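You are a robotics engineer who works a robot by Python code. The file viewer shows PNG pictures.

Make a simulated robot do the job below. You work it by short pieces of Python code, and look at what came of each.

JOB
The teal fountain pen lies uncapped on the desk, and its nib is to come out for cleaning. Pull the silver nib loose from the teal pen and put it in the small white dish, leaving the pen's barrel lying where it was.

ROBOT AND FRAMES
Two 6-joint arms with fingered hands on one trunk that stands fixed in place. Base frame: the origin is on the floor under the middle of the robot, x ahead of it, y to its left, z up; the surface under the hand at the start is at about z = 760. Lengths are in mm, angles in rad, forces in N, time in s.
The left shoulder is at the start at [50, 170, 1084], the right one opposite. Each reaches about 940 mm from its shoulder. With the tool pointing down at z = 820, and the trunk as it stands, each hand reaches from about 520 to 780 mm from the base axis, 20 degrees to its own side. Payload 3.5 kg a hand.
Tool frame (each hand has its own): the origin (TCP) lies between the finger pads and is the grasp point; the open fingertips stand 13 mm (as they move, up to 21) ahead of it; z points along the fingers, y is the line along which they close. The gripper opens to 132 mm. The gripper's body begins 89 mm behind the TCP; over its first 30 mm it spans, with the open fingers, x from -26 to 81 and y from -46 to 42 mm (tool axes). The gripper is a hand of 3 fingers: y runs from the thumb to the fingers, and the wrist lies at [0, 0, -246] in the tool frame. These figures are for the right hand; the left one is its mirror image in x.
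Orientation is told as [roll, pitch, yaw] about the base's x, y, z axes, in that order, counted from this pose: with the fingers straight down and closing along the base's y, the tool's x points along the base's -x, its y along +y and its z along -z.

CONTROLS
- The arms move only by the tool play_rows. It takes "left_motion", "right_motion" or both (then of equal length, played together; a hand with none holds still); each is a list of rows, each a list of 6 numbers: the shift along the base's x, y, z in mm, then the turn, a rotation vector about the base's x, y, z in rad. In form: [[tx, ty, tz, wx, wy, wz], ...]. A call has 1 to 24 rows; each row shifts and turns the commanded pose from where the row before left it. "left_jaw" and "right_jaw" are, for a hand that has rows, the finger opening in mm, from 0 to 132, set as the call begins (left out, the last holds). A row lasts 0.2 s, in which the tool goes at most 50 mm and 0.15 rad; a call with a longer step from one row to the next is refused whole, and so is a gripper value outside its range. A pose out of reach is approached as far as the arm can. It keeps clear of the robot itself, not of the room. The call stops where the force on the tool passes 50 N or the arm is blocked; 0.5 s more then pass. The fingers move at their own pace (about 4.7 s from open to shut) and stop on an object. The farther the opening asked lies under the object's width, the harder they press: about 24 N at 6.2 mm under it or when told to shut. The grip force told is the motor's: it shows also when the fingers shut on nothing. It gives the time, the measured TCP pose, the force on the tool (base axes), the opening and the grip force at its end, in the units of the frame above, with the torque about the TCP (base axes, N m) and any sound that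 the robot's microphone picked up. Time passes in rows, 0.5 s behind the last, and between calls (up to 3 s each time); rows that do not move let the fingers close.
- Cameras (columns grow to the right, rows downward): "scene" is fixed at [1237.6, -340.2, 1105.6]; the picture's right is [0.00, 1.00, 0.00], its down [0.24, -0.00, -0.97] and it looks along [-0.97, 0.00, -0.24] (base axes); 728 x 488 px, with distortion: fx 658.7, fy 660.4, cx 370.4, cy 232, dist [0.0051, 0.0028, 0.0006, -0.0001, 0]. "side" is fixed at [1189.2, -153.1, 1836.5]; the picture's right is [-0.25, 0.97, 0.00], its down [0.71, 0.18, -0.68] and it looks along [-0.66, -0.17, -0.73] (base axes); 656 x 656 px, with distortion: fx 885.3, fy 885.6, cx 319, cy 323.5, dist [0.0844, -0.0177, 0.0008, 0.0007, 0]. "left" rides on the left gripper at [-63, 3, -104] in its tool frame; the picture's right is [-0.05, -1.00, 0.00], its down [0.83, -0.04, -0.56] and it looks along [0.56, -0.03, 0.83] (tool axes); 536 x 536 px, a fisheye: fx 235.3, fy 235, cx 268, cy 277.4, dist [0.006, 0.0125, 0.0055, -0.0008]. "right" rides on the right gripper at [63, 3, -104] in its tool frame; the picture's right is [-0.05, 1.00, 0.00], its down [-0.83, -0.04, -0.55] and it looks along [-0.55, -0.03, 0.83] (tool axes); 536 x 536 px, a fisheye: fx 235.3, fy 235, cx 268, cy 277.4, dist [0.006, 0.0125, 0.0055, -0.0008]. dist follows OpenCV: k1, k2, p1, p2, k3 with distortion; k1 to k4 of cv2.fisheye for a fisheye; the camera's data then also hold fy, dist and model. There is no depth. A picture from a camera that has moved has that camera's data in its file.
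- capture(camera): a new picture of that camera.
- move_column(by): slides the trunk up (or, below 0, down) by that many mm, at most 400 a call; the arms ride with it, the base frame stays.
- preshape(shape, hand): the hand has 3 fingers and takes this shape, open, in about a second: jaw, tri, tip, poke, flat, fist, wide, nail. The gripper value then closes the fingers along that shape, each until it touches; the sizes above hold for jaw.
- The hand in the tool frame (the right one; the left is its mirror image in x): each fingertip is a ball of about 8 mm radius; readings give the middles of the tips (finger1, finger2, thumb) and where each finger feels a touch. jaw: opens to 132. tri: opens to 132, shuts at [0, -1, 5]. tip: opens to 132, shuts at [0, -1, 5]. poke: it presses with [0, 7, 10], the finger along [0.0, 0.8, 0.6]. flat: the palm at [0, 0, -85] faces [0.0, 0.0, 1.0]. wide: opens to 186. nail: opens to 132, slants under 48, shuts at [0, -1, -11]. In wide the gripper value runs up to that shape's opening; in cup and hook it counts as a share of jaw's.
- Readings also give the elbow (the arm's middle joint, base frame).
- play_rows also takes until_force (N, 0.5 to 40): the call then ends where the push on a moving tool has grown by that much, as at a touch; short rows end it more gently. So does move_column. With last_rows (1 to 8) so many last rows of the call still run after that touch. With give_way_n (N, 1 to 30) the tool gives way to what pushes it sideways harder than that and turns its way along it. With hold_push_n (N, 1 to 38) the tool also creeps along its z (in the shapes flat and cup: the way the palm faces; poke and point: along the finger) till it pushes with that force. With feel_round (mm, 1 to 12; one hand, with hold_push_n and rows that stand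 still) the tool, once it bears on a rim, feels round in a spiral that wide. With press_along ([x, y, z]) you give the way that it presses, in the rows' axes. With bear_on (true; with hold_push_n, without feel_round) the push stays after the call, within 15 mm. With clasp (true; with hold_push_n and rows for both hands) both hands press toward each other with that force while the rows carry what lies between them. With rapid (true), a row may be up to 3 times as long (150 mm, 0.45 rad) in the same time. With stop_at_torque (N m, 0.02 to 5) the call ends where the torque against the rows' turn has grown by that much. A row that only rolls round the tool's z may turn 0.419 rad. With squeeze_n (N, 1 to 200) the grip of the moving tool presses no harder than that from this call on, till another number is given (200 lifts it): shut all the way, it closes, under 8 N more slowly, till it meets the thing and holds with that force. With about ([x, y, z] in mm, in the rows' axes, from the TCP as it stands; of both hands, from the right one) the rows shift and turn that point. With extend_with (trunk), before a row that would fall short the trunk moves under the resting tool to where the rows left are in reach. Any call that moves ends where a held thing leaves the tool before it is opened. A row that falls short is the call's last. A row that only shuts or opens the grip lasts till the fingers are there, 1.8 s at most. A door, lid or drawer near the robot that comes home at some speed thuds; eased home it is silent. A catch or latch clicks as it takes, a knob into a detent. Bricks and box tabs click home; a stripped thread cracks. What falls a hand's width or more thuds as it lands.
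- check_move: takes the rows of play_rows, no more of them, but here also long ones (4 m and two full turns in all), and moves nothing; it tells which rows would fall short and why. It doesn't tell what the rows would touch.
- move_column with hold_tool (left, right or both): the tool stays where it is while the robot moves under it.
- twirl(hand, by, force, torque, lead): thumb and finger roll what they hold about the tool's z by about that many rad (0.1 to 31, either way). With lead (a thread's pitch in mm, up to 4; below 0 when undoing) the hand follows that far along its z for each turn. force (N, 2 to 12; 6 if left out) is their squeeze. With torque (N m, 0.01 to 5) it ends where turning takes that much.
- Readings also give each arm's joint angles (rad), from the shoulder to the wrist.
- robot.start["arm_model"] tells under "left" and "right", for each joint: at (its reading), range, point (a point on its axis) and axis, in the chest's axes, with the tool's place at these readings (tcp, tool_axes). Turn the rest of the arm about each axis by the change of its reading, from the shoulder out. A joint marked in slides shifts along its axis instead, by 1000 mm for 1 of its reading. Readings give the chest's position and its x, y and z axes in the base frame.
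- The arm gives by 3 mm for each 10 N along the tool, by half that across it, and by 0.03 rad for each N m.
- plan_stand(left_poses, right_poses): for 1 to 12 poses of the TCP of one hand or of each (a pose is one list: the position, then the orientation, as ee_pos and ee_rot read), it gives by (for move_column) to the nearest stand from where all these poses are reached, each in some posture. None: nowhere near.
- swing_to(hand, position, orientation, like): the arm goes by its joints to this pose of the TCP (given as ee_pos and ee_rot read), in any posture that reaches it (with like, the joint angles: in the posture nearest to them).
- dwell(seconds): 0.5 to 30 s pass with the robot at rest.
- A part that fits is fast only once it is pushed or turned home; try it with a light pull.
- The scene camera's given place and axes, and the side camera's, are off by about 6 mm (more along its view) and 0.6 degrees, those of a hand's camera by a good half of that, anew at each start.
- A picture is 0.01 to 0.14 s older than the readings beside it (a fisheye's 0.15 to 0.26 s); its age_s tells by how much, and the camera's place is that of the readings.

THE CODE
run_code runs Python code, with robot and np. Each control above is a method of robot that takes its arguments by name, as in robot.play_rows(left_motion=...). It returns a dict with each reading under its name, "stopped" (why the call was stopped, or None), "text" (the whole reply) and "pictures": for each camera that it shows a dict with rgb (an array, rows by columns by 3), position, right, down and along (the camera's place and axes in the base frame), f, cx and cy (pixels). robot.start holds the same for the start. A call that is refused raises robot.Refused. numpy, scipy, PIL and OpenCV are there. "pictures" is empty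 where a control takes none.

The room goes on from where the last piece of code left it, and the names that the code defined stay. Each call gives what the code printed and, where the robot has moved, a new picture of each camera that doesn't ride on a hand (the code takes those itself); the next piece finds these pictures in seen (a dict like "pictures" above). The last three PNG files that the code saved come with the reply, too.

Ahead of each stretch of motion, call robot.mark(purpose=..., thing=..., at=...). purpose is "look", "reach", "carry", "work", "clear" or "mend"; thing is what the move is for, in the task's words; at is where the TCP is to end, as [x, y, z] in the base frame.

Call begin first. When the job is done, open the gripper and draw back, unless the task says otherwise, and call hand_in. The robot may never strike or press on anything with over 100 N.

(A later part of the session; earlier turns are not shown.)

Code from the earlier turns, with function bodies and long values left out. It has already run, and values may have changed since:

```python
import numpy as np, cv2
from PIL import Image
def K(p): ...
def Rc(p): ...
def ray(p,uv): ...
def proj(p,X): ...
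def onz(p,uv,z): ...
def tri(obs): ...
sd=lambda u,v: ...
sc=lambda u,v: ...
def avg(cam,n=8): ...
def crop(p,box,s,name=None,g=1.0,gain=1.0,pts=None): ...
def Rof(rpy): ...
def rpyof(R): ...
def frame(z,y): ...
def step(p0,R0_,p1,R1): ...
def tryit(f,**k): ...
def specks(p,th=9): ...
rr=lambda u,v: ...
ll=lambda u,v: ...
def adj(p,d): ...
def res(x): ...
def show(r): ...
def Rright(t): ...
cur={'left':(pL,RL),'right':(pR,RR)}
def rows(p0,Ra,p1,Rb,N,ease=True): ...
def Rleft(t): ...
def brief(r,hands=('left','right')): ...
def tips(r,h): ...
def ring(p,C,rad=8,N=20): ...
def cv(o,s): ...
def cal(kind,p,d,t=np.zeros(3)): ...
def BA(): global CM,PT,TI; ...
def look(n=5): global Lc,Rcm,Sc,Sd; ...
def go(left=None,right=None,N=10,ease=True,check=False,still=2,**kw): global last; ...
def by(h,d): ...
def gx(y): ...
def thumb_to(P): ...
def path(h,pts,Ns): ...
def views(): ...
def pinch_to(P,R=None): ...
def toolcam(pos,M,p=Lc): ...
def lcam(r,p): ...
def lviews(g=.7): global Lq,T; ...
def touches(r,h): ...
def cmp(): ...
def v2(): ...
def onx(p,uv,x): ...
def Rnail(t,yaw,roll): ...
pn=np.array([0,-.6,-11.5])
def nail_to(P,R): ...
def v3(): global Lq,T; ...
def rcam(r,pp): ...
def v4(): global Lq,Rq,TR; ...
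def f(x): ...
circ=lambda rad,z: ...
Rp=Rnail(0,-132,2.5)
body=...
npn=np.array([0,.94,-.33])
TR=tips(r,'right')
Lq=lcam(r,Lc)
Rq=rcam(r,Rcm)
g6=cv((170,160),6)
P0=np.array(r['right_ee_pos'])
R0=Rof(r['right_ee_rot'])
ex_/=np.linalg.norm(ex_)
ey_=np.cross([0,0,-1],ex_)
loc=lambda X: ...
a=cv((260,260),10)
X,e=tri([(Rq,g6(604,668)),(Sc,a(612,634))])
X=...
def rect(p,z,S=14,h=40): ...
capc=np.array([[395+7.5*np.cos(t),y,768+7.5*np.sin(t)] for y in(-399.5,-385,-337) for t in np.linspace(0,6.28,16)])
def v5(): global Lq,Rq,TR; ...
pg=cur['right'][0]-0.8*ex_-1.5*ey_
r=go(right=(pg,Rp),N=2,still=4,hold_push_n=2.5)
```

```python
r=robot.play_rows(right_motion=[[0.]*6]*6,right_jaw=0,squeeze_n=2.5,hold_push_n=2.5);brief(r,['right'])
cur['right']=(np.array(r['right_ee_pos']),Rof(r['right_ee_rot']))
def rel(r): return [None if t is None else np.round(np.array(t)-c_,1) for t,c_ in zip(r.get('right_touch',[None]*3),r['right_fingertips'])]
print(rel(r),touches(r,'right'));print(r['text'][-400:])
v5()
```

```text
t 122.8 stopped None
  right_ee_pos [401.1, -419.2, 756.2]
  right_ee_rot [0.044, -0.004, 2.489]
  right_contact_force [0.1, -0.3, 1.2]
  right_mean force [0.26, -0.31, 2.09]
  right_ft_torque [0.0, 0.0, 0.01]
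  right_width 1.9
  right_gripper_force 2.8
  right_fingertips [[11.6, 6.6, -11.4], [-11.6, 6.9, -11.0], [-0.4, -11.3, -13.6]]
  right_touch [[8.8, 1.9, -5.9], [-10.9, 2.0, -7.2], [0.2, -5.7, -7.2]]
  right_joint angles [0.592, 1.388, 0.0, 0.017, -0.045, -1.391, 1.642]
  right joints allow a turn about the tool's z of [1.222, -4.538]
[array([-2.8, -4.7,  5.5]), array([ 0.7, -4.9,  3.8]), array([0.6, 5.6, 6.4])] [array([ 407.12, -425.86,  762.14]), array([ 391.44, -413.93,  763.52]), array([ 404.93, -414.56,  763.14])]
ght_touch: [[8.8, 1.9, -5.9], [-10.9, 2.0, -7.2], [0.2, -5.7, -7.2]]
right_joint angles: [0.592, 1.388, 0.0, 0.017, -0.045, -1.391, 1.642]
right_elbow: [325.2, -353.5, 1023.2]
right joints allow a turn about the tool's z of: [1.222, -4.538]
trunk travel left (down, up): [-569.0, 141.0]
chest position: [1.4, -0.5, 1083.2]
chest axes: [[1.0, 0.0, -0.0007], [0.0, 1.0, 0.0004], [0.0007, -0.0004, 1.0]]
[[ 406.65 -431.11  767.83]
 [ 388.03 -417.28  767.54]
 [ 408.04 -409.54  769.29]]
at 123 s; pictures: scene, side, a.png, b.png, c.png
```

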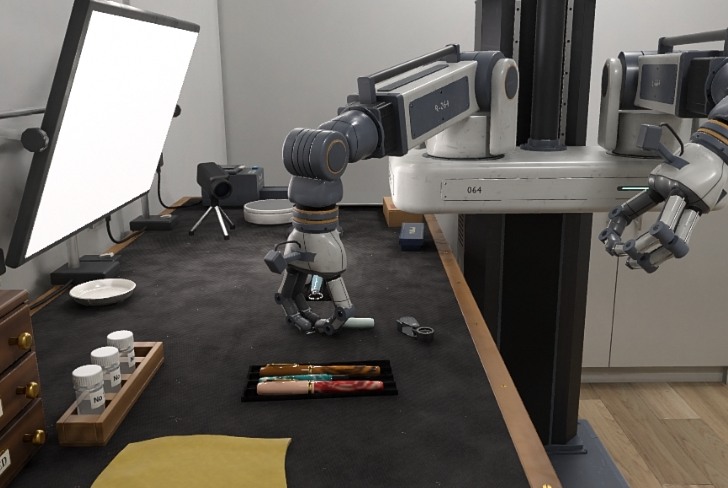

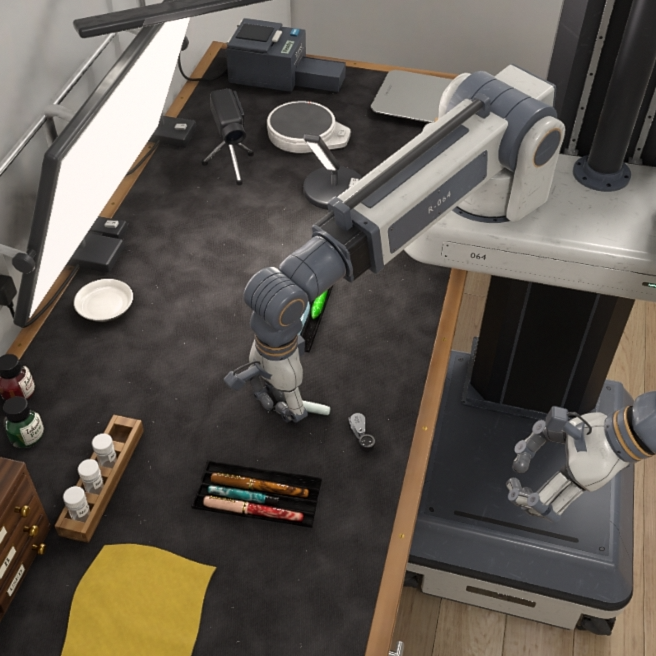

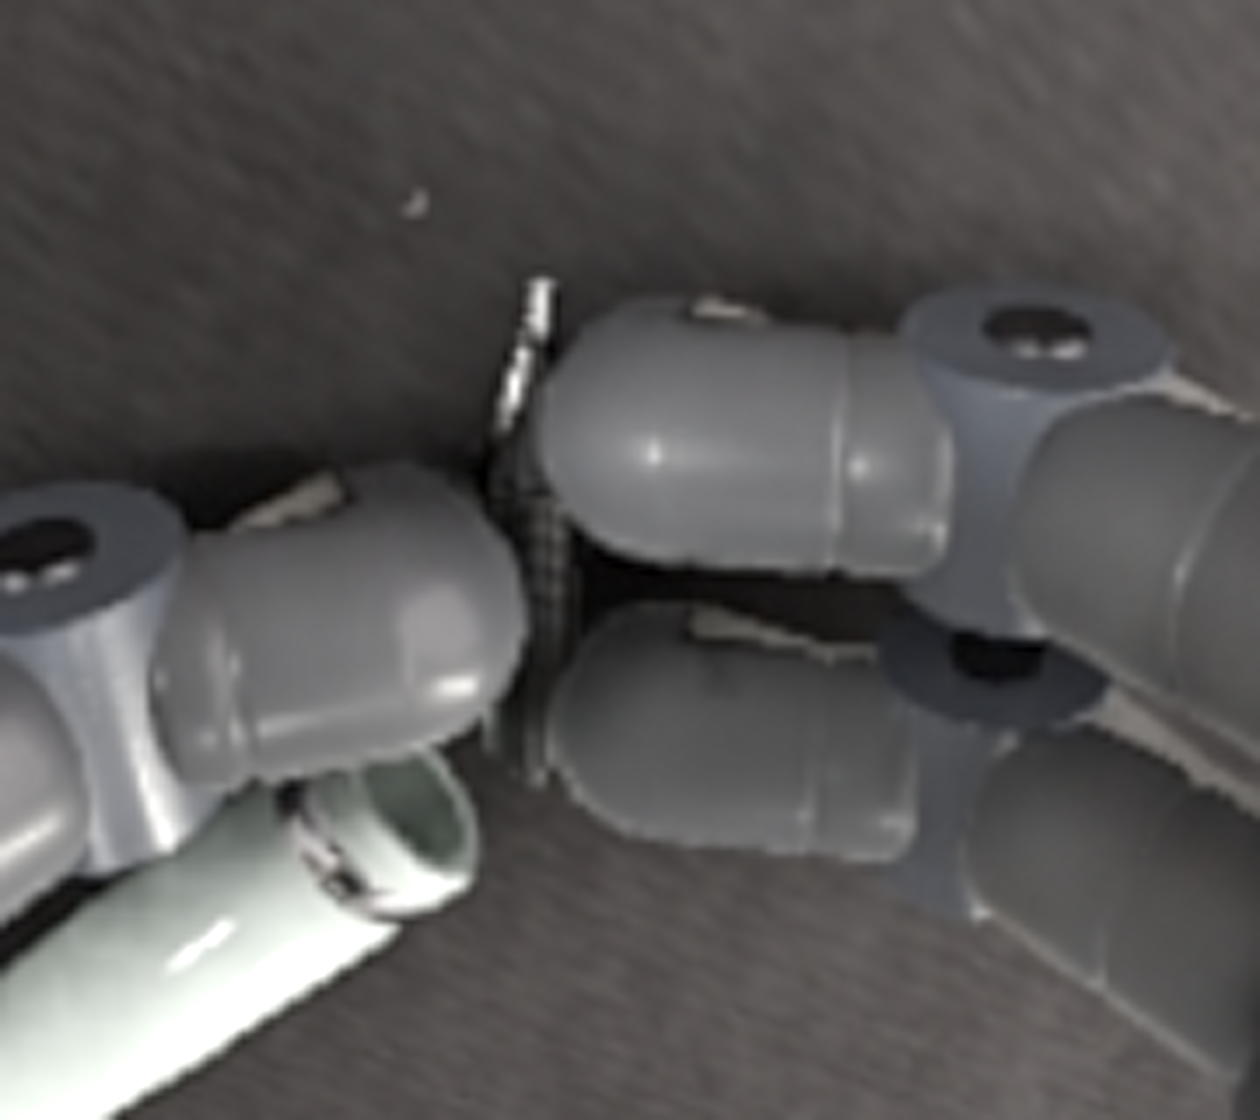

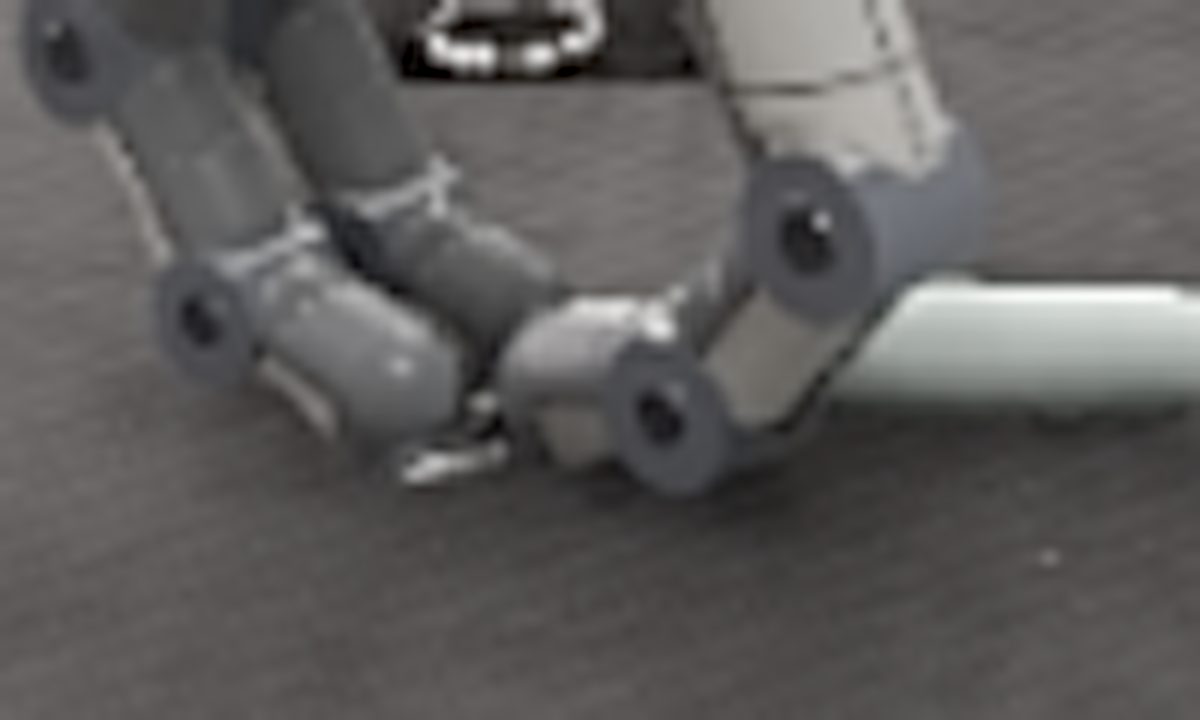

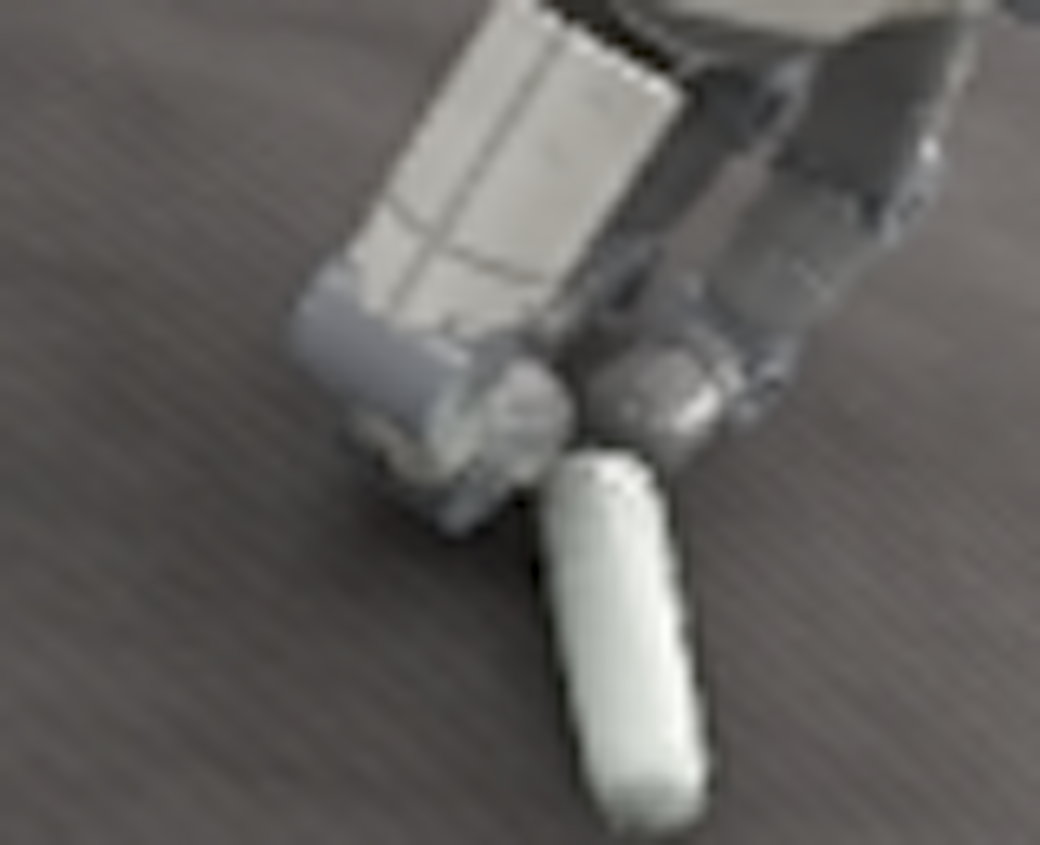

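```python
def carry_rows(p0,R0_,N=13):
    A=p0+R0_@pn;B=np.array([264,-751,802.]);M=np.array([372,-610,790.])
    out=[];p,Rr=p0,R0_;info=[]
    for k in range(1,N+1):
        x=k/N;s=0.5*x+0.5*(3*x*x-2*x**3)
        P=(1-s)**2*A+2*s*(1-s)*M+s*s*B
        P[2]=A[2]+(804-A[2])*min(1,s/0.75)
        Rk=Rnail(-42*x**1.25,-132-51*s,2.5);q,_=nail_to(P,Rk)
        rw=rows(p,Rr,q,Rk,1,False);out+=rw;p,Rr=q,Rk
        W=q+body@Rk.T
        info.append([*P,np.linalg.norm(rw[0][:3]),np.linalg.norm(rw[0][3:]),((W-[414,-795,866])@npn).min(),np.linalg.norm(q-246*Rk[:,2]-[50,-170,1084])])
    return out,(p,Rr),np.array(info)
lift=[[0,0,8.,0,0,0]]*2
rw,e,info=carry_rows(cur['right'][0]+[0,0,16],cur['right'][1]);print(info)
print(tryit(robot.check_move,right_motion=lift+rw))
robot.mark(purpose='carry',thing='silver nib',at=[float(v) for v in nail_to([264,-751,784],e[1])[0]])
r=robot.play_rows(right_motion=lift,squeeze_n=2.0);brief(r,['right']);print(rel(r))
cur['right']=(np.array(r['right_ee_pos']),Rof(r['right_ee_rot']))
v5()
```

```text
[[ 398.84 -436.21  784.93   18.32    0.06  232.48  437.27]
 [ 394.4  -459.45  786.61   23.96    0.07  215.93  438.66]
 [ 388.28 -486.79  788.62   28.4     0.08  197.53  441.36]
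 [ 380.34 -516.98  790.9    31.69    0.09  175.28  445.37]
 [ 370.52 -548.84  793.35   33.88    0.1   148.69  450.45]
 [ 358.89 -581.25  795.92   35.06    0.1   123.07  456.28]
 [ 345.65 -613.19  798.52   35.28    0.1    99.36  462.5 ]
 [ 331.2  -643.77  801.09   34.57    0.1    76.36  468.72]
 [ 316.05 -672.18  803.55   32.98    0.1    56.06  474.59]
 [ 300.91 -697.7   804.     30.38    0.1    39.9   480.03]
 [ 286.57 -719.72  804.     26.97    0.09   27.67  484.43]
 [ 273.95 -737.67  804.     22.61    0.09   19.47  487.28]
 [ 264.   -751.    804.     17.27    0.08   15.57  488.1 ]]
every row is in reach
right fingertips at the last pose, as now bent (base frame): [[258.0, -760.0, 811.0], [257.0, -743.0, 795.0], [275.0, -750.0, 804.0]]
t 123.7 stopped None
  right_ee_pos [400.9, -418.5, 772.1]
  right_ee_rot [0.044, -0.004, 2.489]
  right_contact_force [0.5, 0.2, 0.3]
  right_ft_torque [0.02, 0.01, 0.0]
  right_width 1.2
  right_gripper_force 2.5
  right_fingertips [[11.6, 6.6, -11.4], [-11.6, 6.9, -11.0], [-0.1, -10.7, -11.7]]
  right_touch [[7.8, 1.9, -4.7], [-10.4, 1.2, -6.2], [-0.7, -5.4, -5.6]]
  right_joint angles [0.592, 1.422, 0.0, 0.016, -0.045, -1.424, 1.642]
  right joints allow a turn about the tool's z of [1.222, -4.538]
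[array([-3.8, -4.7,  6.7]), array([ 1.2, -5.7,  4.8]), array([-0.6,  5.3,  6.1])]
[[ 406.45 -430.41  783.73]
 [ 387.83 -416.58  783.44]
 [ 407.66 -409.56  783.32]]
at 124 s; pictures: scene, side, a.png, b.png, c.png
```

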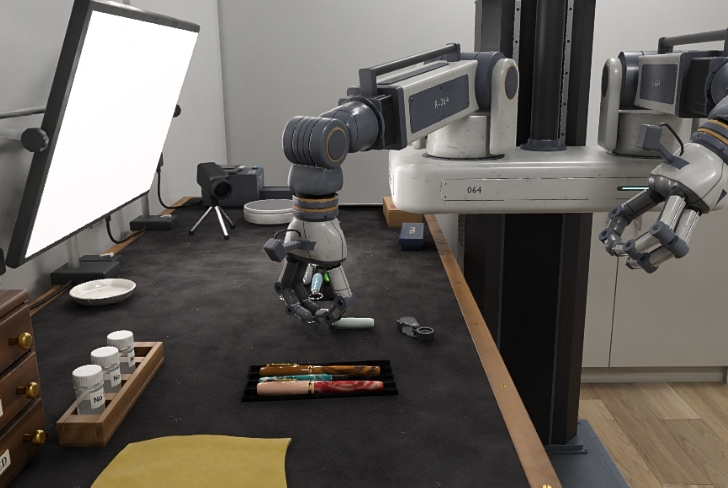

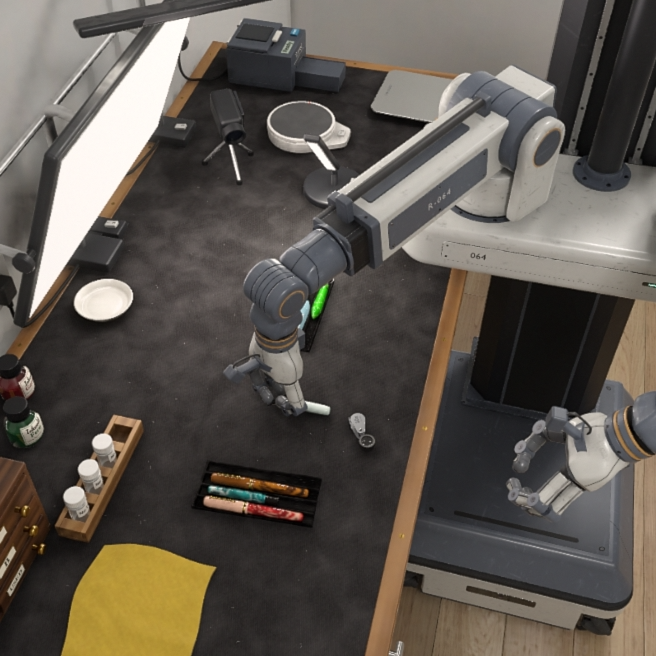

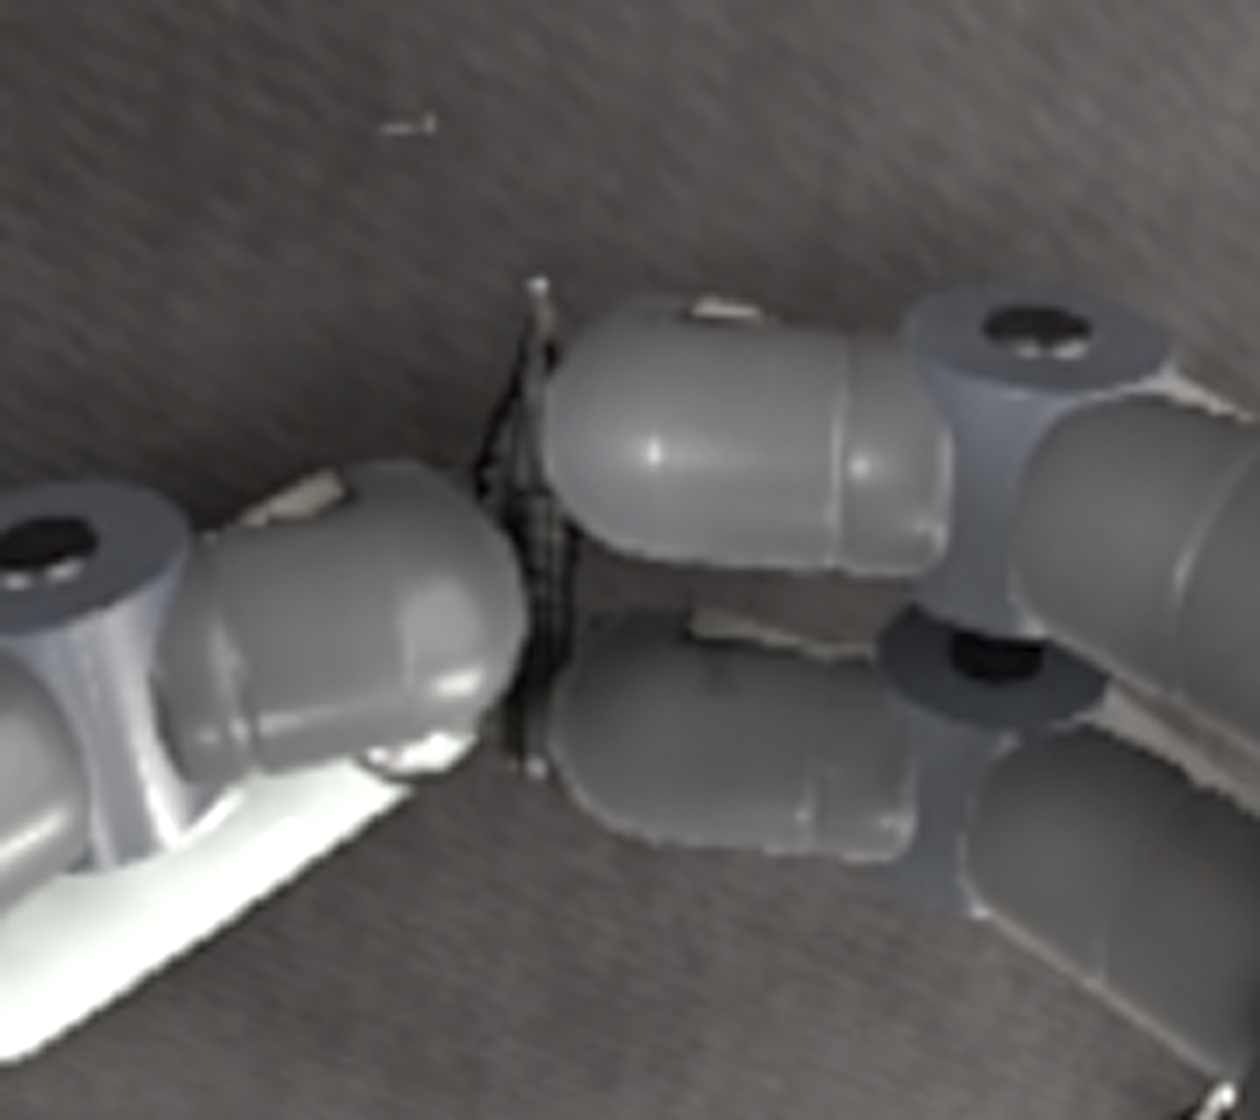

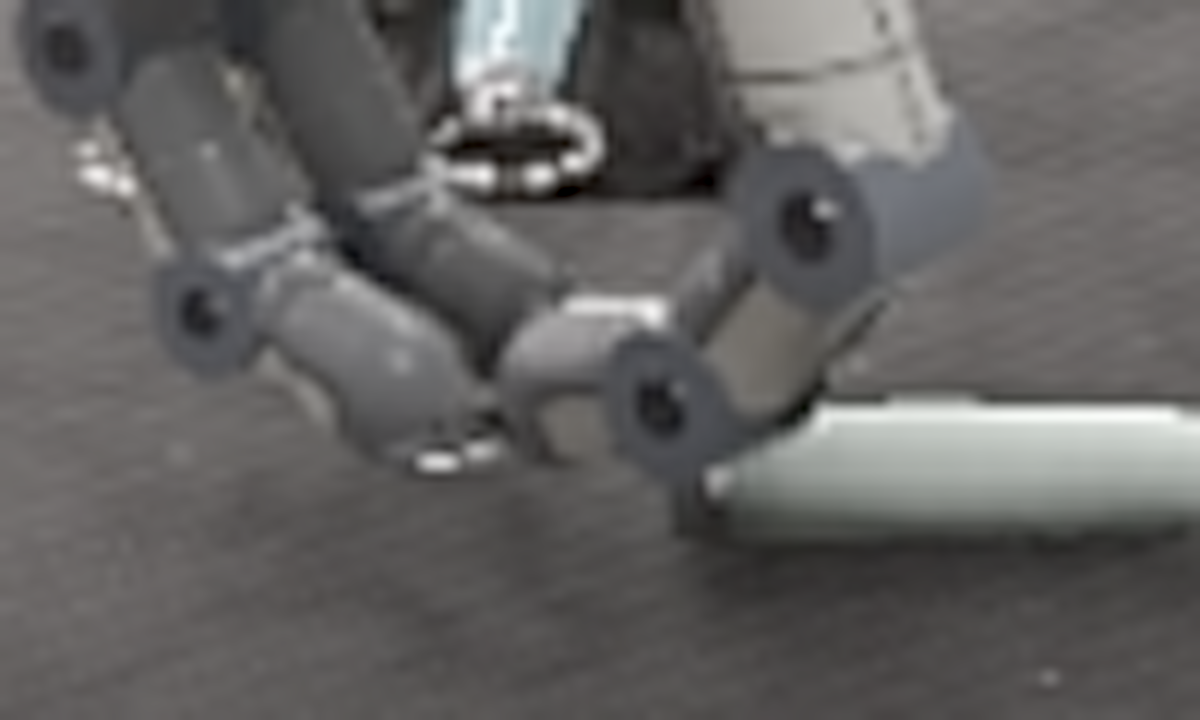

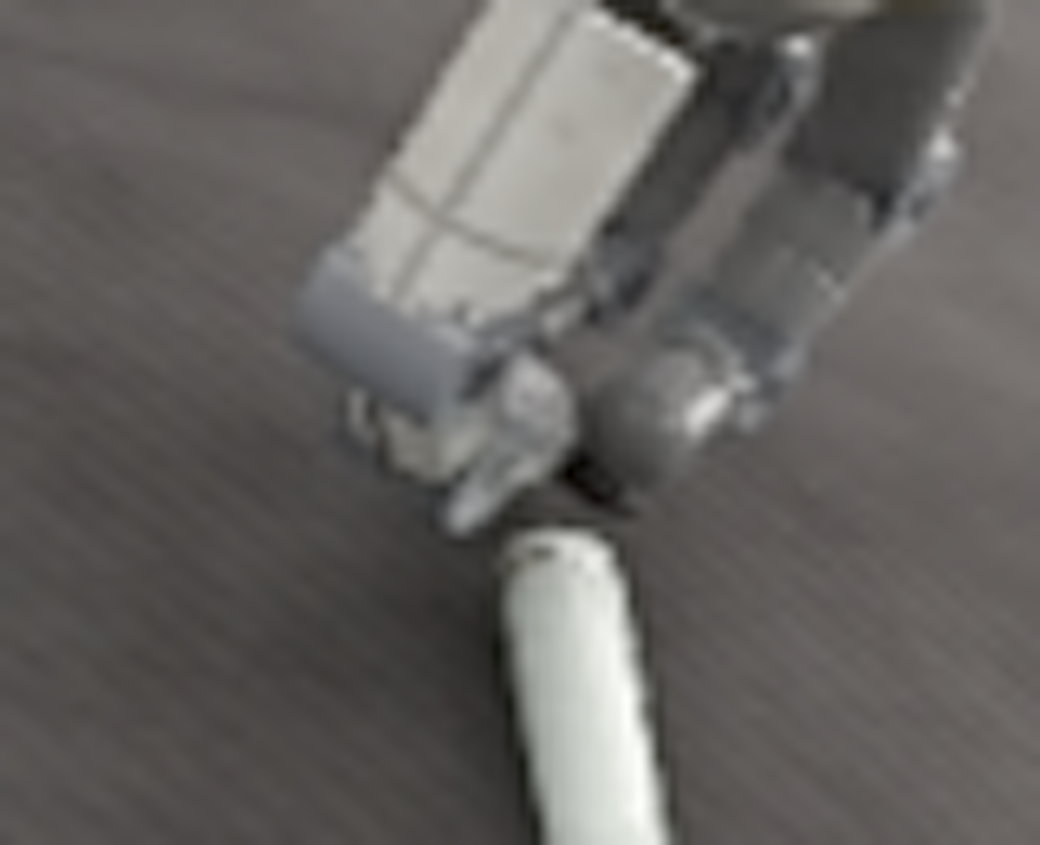

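```python
def carry_rows(p0,R0_,N=12):
    A=p0+R0_@pn;B=np.array([264,-749,802.]);M=np.array([372,-610,790.])
    out=[];p,Rr=p0,R0_;info=[]
    for k in range(1,N+1):
        x=k/N;s=0.5*x+0.5*(3*x*x-2*x**3)
        P=(1-s)**2*A+2*s*(1-s)*M+s*s*B
        P[2]=A[2]+(807-A[2])*min(1,s/0.75)
        if k==N:P[2]=799
        Rk=Rnail(-44*x**1.25,-132-51*s,2.5);q,_=nail_to(P,Rk)
        rw=rows(p,Rr,q,Rk,1,False);out+=rw;p,Rr=q,Rk
        W=q+body@Rk.T
        info.append([*P,np.linalg.norm(rw[0][:3]),np.linalg.norm(rw[0][3:]),((W-[414,-795,866])@npn).min(),np.linalg.norm(q-246*Rk[:,2]-[50,-170,1084])])
    return out,(p,Rr),np.array(info)
rw,e,info=carry_rows(*cur['right']);print(info[-4:])
ck=robot.check_move(right_motion=rw)['text'];print(ck)
assert 'every row is in reach' in ck and info[:,5].min()>18
r=robot.play_rows(right_motion=rw+[[0.]*6],squeeze_n=1.6);brief(r,['right']);print(rel(r))
cur['right']=e if not r['stopped'] else (np.array(r['right_ee_pos']),Rof(r['right_ee_rot']))
def v6():
    global TR,Rq
    look(6);TR=tips(r,'right');Rq=rcam(r,Rcm);print(TR)
    crop(Rq,(140,130,420,400),4,'a.png',g=.8)
    crop(Sc,(50,220,190,320),9,'b.png',g=.8)
    crop(Sd,(55,240,185,340),9,'c.png',g=.8)
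v6()
```

```text
[[ 304.64 -690.33  807.     33.65    0.11   45.96  472.95]
 [ 288.86 -714.76  807.     29.87    0.1    32.53  477.58]
 [ 274.92 -734.54  807.     24.96    0.1    23.8   480.65]
 [ 264.   -749.    799.     20.22    0.09   22.7   483.45]]
every row is in reach
right fingertips at the last pose, as now bent (base frame): [[258.0, -759.0, 807.0], [257.0, -742.0, 790.0], [275.0, -749.0, 798.0]]
t 126.8 stopped None
  right_ee_pos [264.9, -759.2, 792.1]
  right_ee_rot [0.062, 0.772, 1.627]
  right_contact_force [0.4, -0.1, 0.2]
  right_ft_torque [0.0, 0.0, 0.01]
  right_width 1.2
  right_gripper_force 1.8
  right_fingertips [[11.6, 6.6, -11.4], [-11.6, 6.9, -11.0], [-0.1, -10.7, -11.7]]
  right_touch [[8.3, 2.0, -5.4], [-11.4, 1.2, -6.4], [-1.9, -5.1, -6.0]]
  right_joint angles [1.087, 1.332, 0.0, 0.063, -0.559, -0.705, 2.335]
  right joints allow a turn about the tool's z of [0.698, -5.236]
[array([-3.3, -4.6,  6. ]), array([ 0.2, -5.7,  4.6]), array([-1.8,  5.6,  5.7])]
[[ 259.03 -759.62  808.64]
 [ 257.79 -743.31  792.18]
 [ 275.85 -750.82  799.92]]
at 127 s; pictures: scene, side, a.png, b.png, c.png
```

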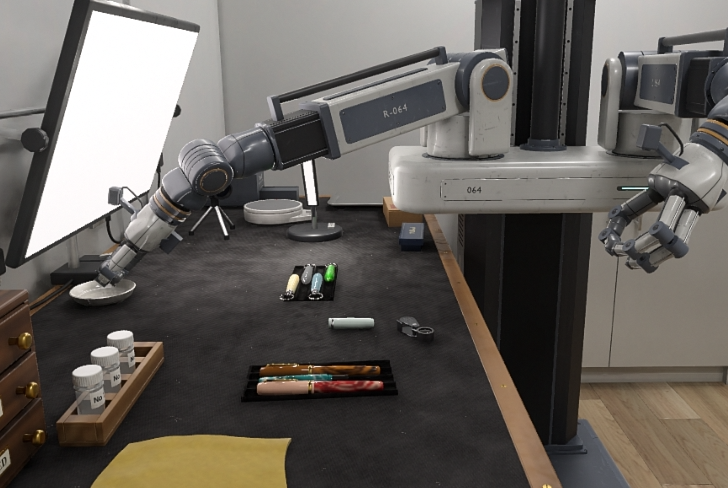

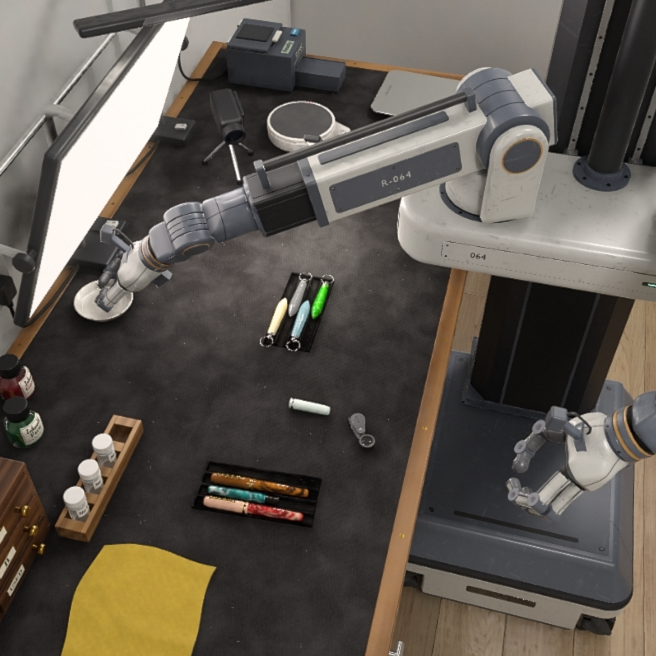

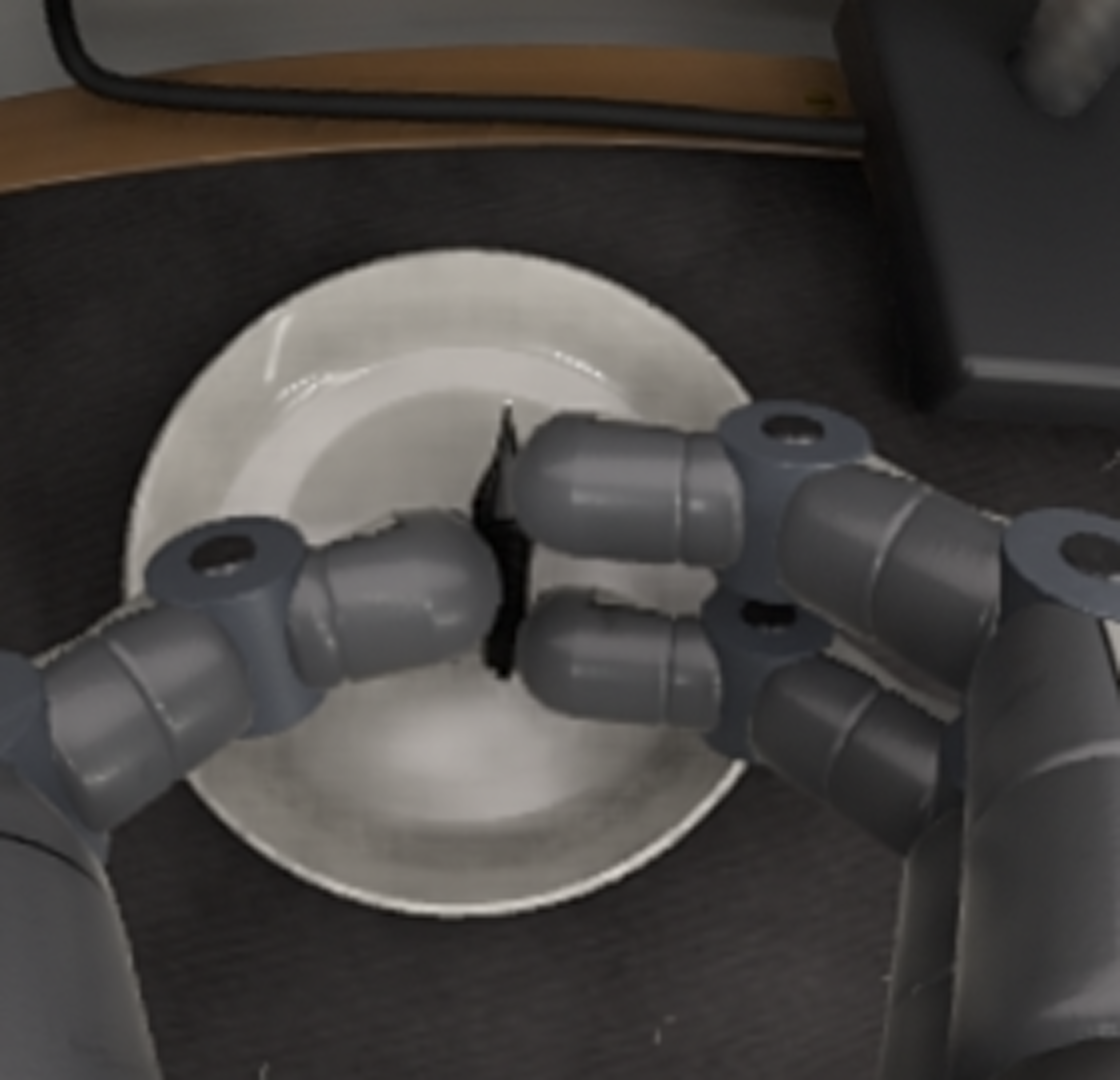

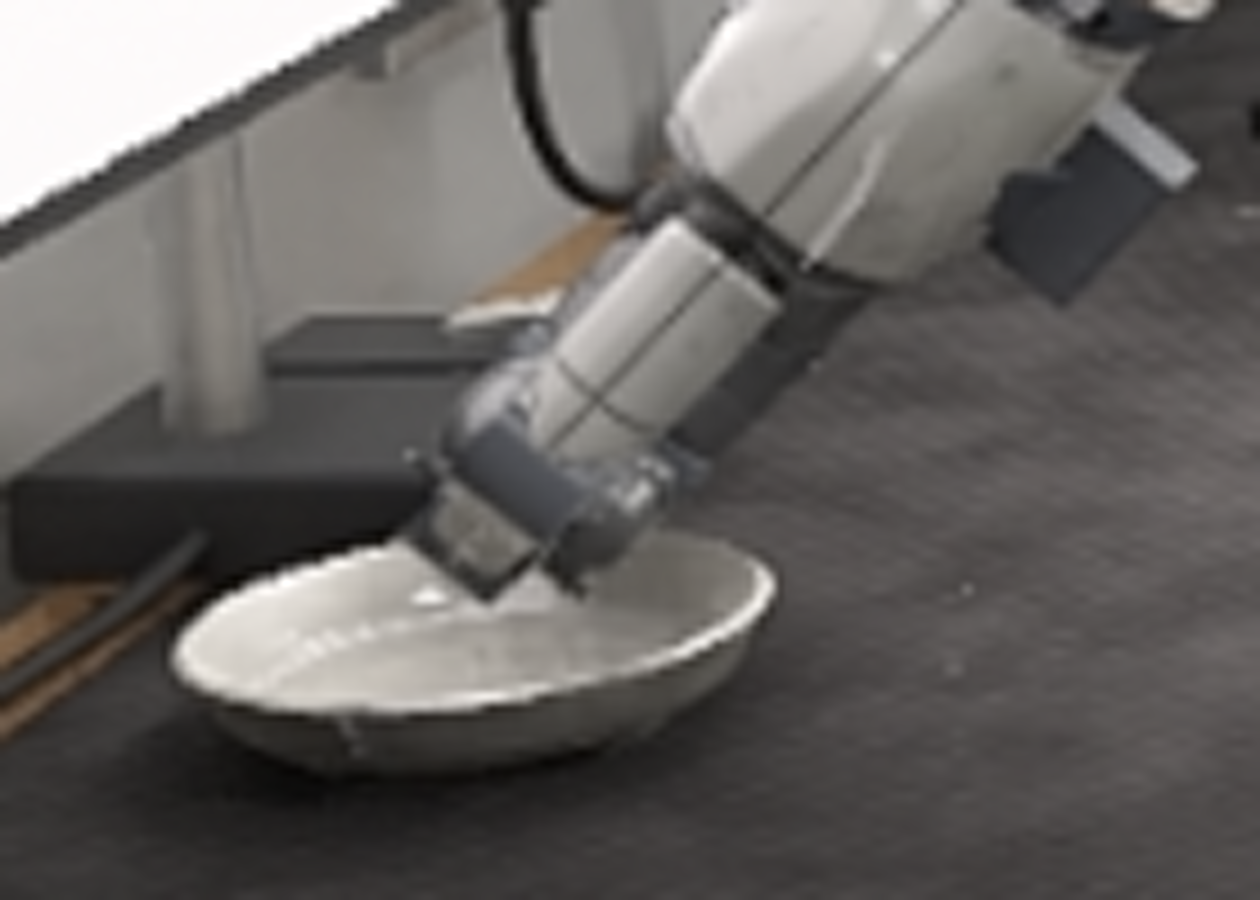

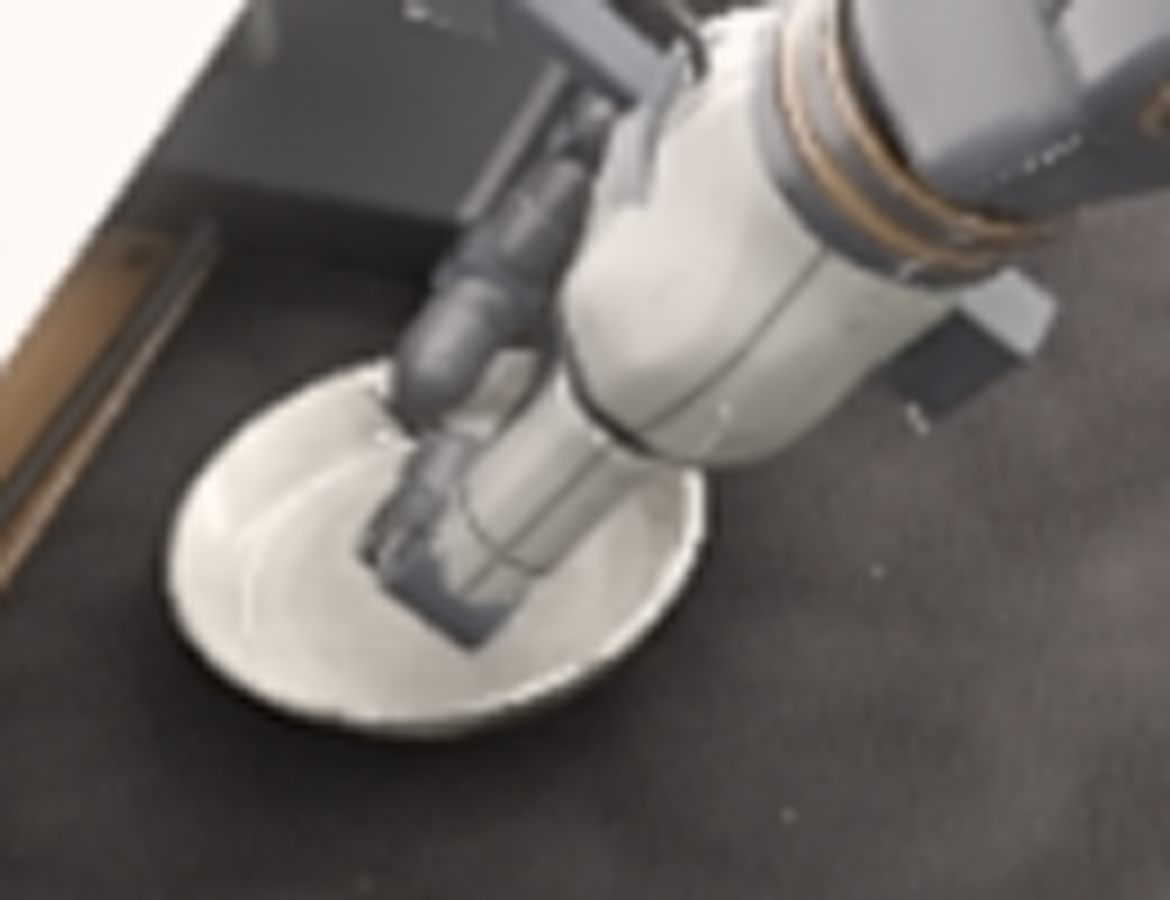

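```python
g4=cv((140,130),4);P0=np.array(r['right_ee_pos']);R0=Rof(r['right_ee_rot'])
def on_toolx(uv,x):
    o,d=ray(Rq,g4(*uv));o=R0.T@(o-P0);d=R0.T@d;return o+d*(x-o[0])/d[0]
h1=on_toolx((793,432),22);h2=on_toolx((768,614),-2);k1=on_toolx((1090,556),22.5);ht=on_toolx((223,555),11);print(h1,h2,k1,ht)
rim=np.array([onz(Rq,g4(*uv),778) for uv in[(465,250),(300,291),(190,393),(125,570),(200,782),(330,890),(470,917),(620,880),(735,775),(745,397),(630,292)]])
A_=np.c_[2*rim[:,:2],np.ones(len(rim))];s_=np.linalg.lstsq(A_,(rim[:,:2]**2).sum(1),rcond=None)[0];cd=s_[:2];print(cd,np.sqrt(s_[2]+cd@cd))
prof=np.array([[rr,np.interp(rr,[0,30,36,46,48],[764,764,766,778,778])] for rr in np.linspace(0,48,97)])
def clear(P,op):
    R_=cur['right'][1];q,_=nail_to(P,R_);out=[]
    for pts,rad in(([[-12,6.8+op,-11.3],[-12,h1[1]+op,h1[2]],[-12,k1[1]+.7*op,k1[2]]],9.5),([[0,-10.7-op,-12.5],[0,ht[1]-op,ht[2]],[0,-48-.7*op,-38]],10.5)):
        pts=np.array(pts);S=np.vstack([np.linspace(pts[0],pts[1],6)[2:],np.linspace(pts[1],pts[2],6)]);W=q+S@R_.T
        rz=np.c_[np.linalg.norm(W[:,:2]-cd,axis=1),W[:,2]];out.append(round(np.linalg.norm(rz[:,None]-prof,axis=2).min()-rad,1))
    return out
for P in([264,-749,784],[268,-755,784],[269,-759,784],[271,-759,784]):print(P,clear(P,0),clear(P,5.5))
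print(cur['right'][0]-P0)
```

```text
[ 22.    27.33 -21.13] [ -2.    27.78 -17.68] [ 22.5   46.44 -46.06] [ 11.   -30.75 -20.93]
[ 273.25 -759.03] 49.49283192441743
[264, -749, 784] [np.float64(-3.6), np.float64(8.6)] [np.float64(-5.0), np.float64(6.5)]
[268, -755, 784] [np.float64(0.1), np.float64(8.5)] [np.float64(-2.9), np.float64(6.1)]
[269, -759, 784] [np.float64(1.5), np.float64(8.9)] [np.float64(-1.5), np.float64(6.3)]
[271, -759, 784] [np.float64(2.5), np.float64(7.9)] [np.float64(-0.2), np.float64(5.2)]
[-1.68  2.19 -1.34]
at 127 s; pictures: none, as the robot has not moved
```

```python
print(clear([274,-759,785],0),clear([274,-759,785],5))
pt=cur['right'][0]+np.array([274,-759,785])-(P0+R0@pn)
robot.mark(purpose='carry',thing='silver nib',at=[float(v) for v in pt])
r=go(right=(pt,None),N=4,still=1,until_force=2.0);brief(r,['right']);print(rel(r))
r=robot.play_rows(right_motion=[[0.]*6]*3,right_jaw=12);brief(r,['right']);print(r['text'][-200:])
v6()
```

```text
[np.float64(4.9), np.float64(7.4)] [np.float64(2.7), np.float64(4.8)]
t 128.5 stopped stopped in row 5 (right hand): the force on the tool changed by as much as was asked; the commanded pose now lies on the row's line, as far along as the tool got
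  right_ee_pos [271.5, -765.7, 776.3]
  right_ee_rot [0.062, 0.77, 1.627]
  right_contact_force [-0.2, 0.0, 2.0]
  right_ft_torque [0.03, 0.05, 0.02]
  right_width 1.3
  right_gripper_force 1.5
  right_fingertips [[11.6, 6.6, -11.4], [-11.6, 6.9, -11.0], [-0.1, -10.7, -11.7]]
  right_touch [[7.8, 2.4, -4.3], [-9.9, 1.7, -5.8], [-0.9, -4.9, -7.0]]
  right_joint angles [1.08, 1.307, 0.0, 0.079, -0.578, -0.689, 2.363]
  right joints allow a turn about the tool's z of [0.524, -5.236]
  stopped in row 5 (right hand) the force on the tool changed by as much as was asked; the commanded pose now lies on the row's line, as far along as the tool got
[array([-3.8, -4.2,  7.1]), array([ 1.7, -5.2,  5.2]), array([-0.8,  5.8,  4.7])]
t 130.1 stopped None
  right_ee_pos [272.7, -766.5, 777.7]
  right_ee_rot [0.062, 0.77, 1.627]
  right_contact_force [0.5, 0.0, 2.1]
  right_mean force [0.68, -0.82, 2.3]
  right_ft_torque [0.12, 0.02, -0.03]
  right_width 9.8
  right_gripper_force 0.0
  right_fingertips [[12.3, 12.8, -10.9], [-11.9, 12.4, -10.2], [-0.1, -14.3, -13.2]]
  right_touch [None, [-16.4, 43.7, -20.0], [-6.3, -42.3, -14.8]]
  right_joint angles [1.079, 1.309, 0.0, 0.079, -0.576, -0.693, 2.363]
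  right joints allow a turn about the tool's z of [0.524, -5.236]
n about the tool's z of: [0.524, -5.236]
trunk travel left (down, up): [-569.0, 141.0]
chest position: [1.3, -0.7, 1083.2]
chest axes: [[1.0, 0.0, -0.0006], [0.0, 1.0, 0.0005], [0.0006, -0.0005, 1.0]]
[[ 260.66 -767.88  794.64]
 [ 260.07 -751.02  777.28]
 [ 287.28 -757.04  786.45]]
at 130 s; pictures: scene, side, a.png, b.png, c.png
```

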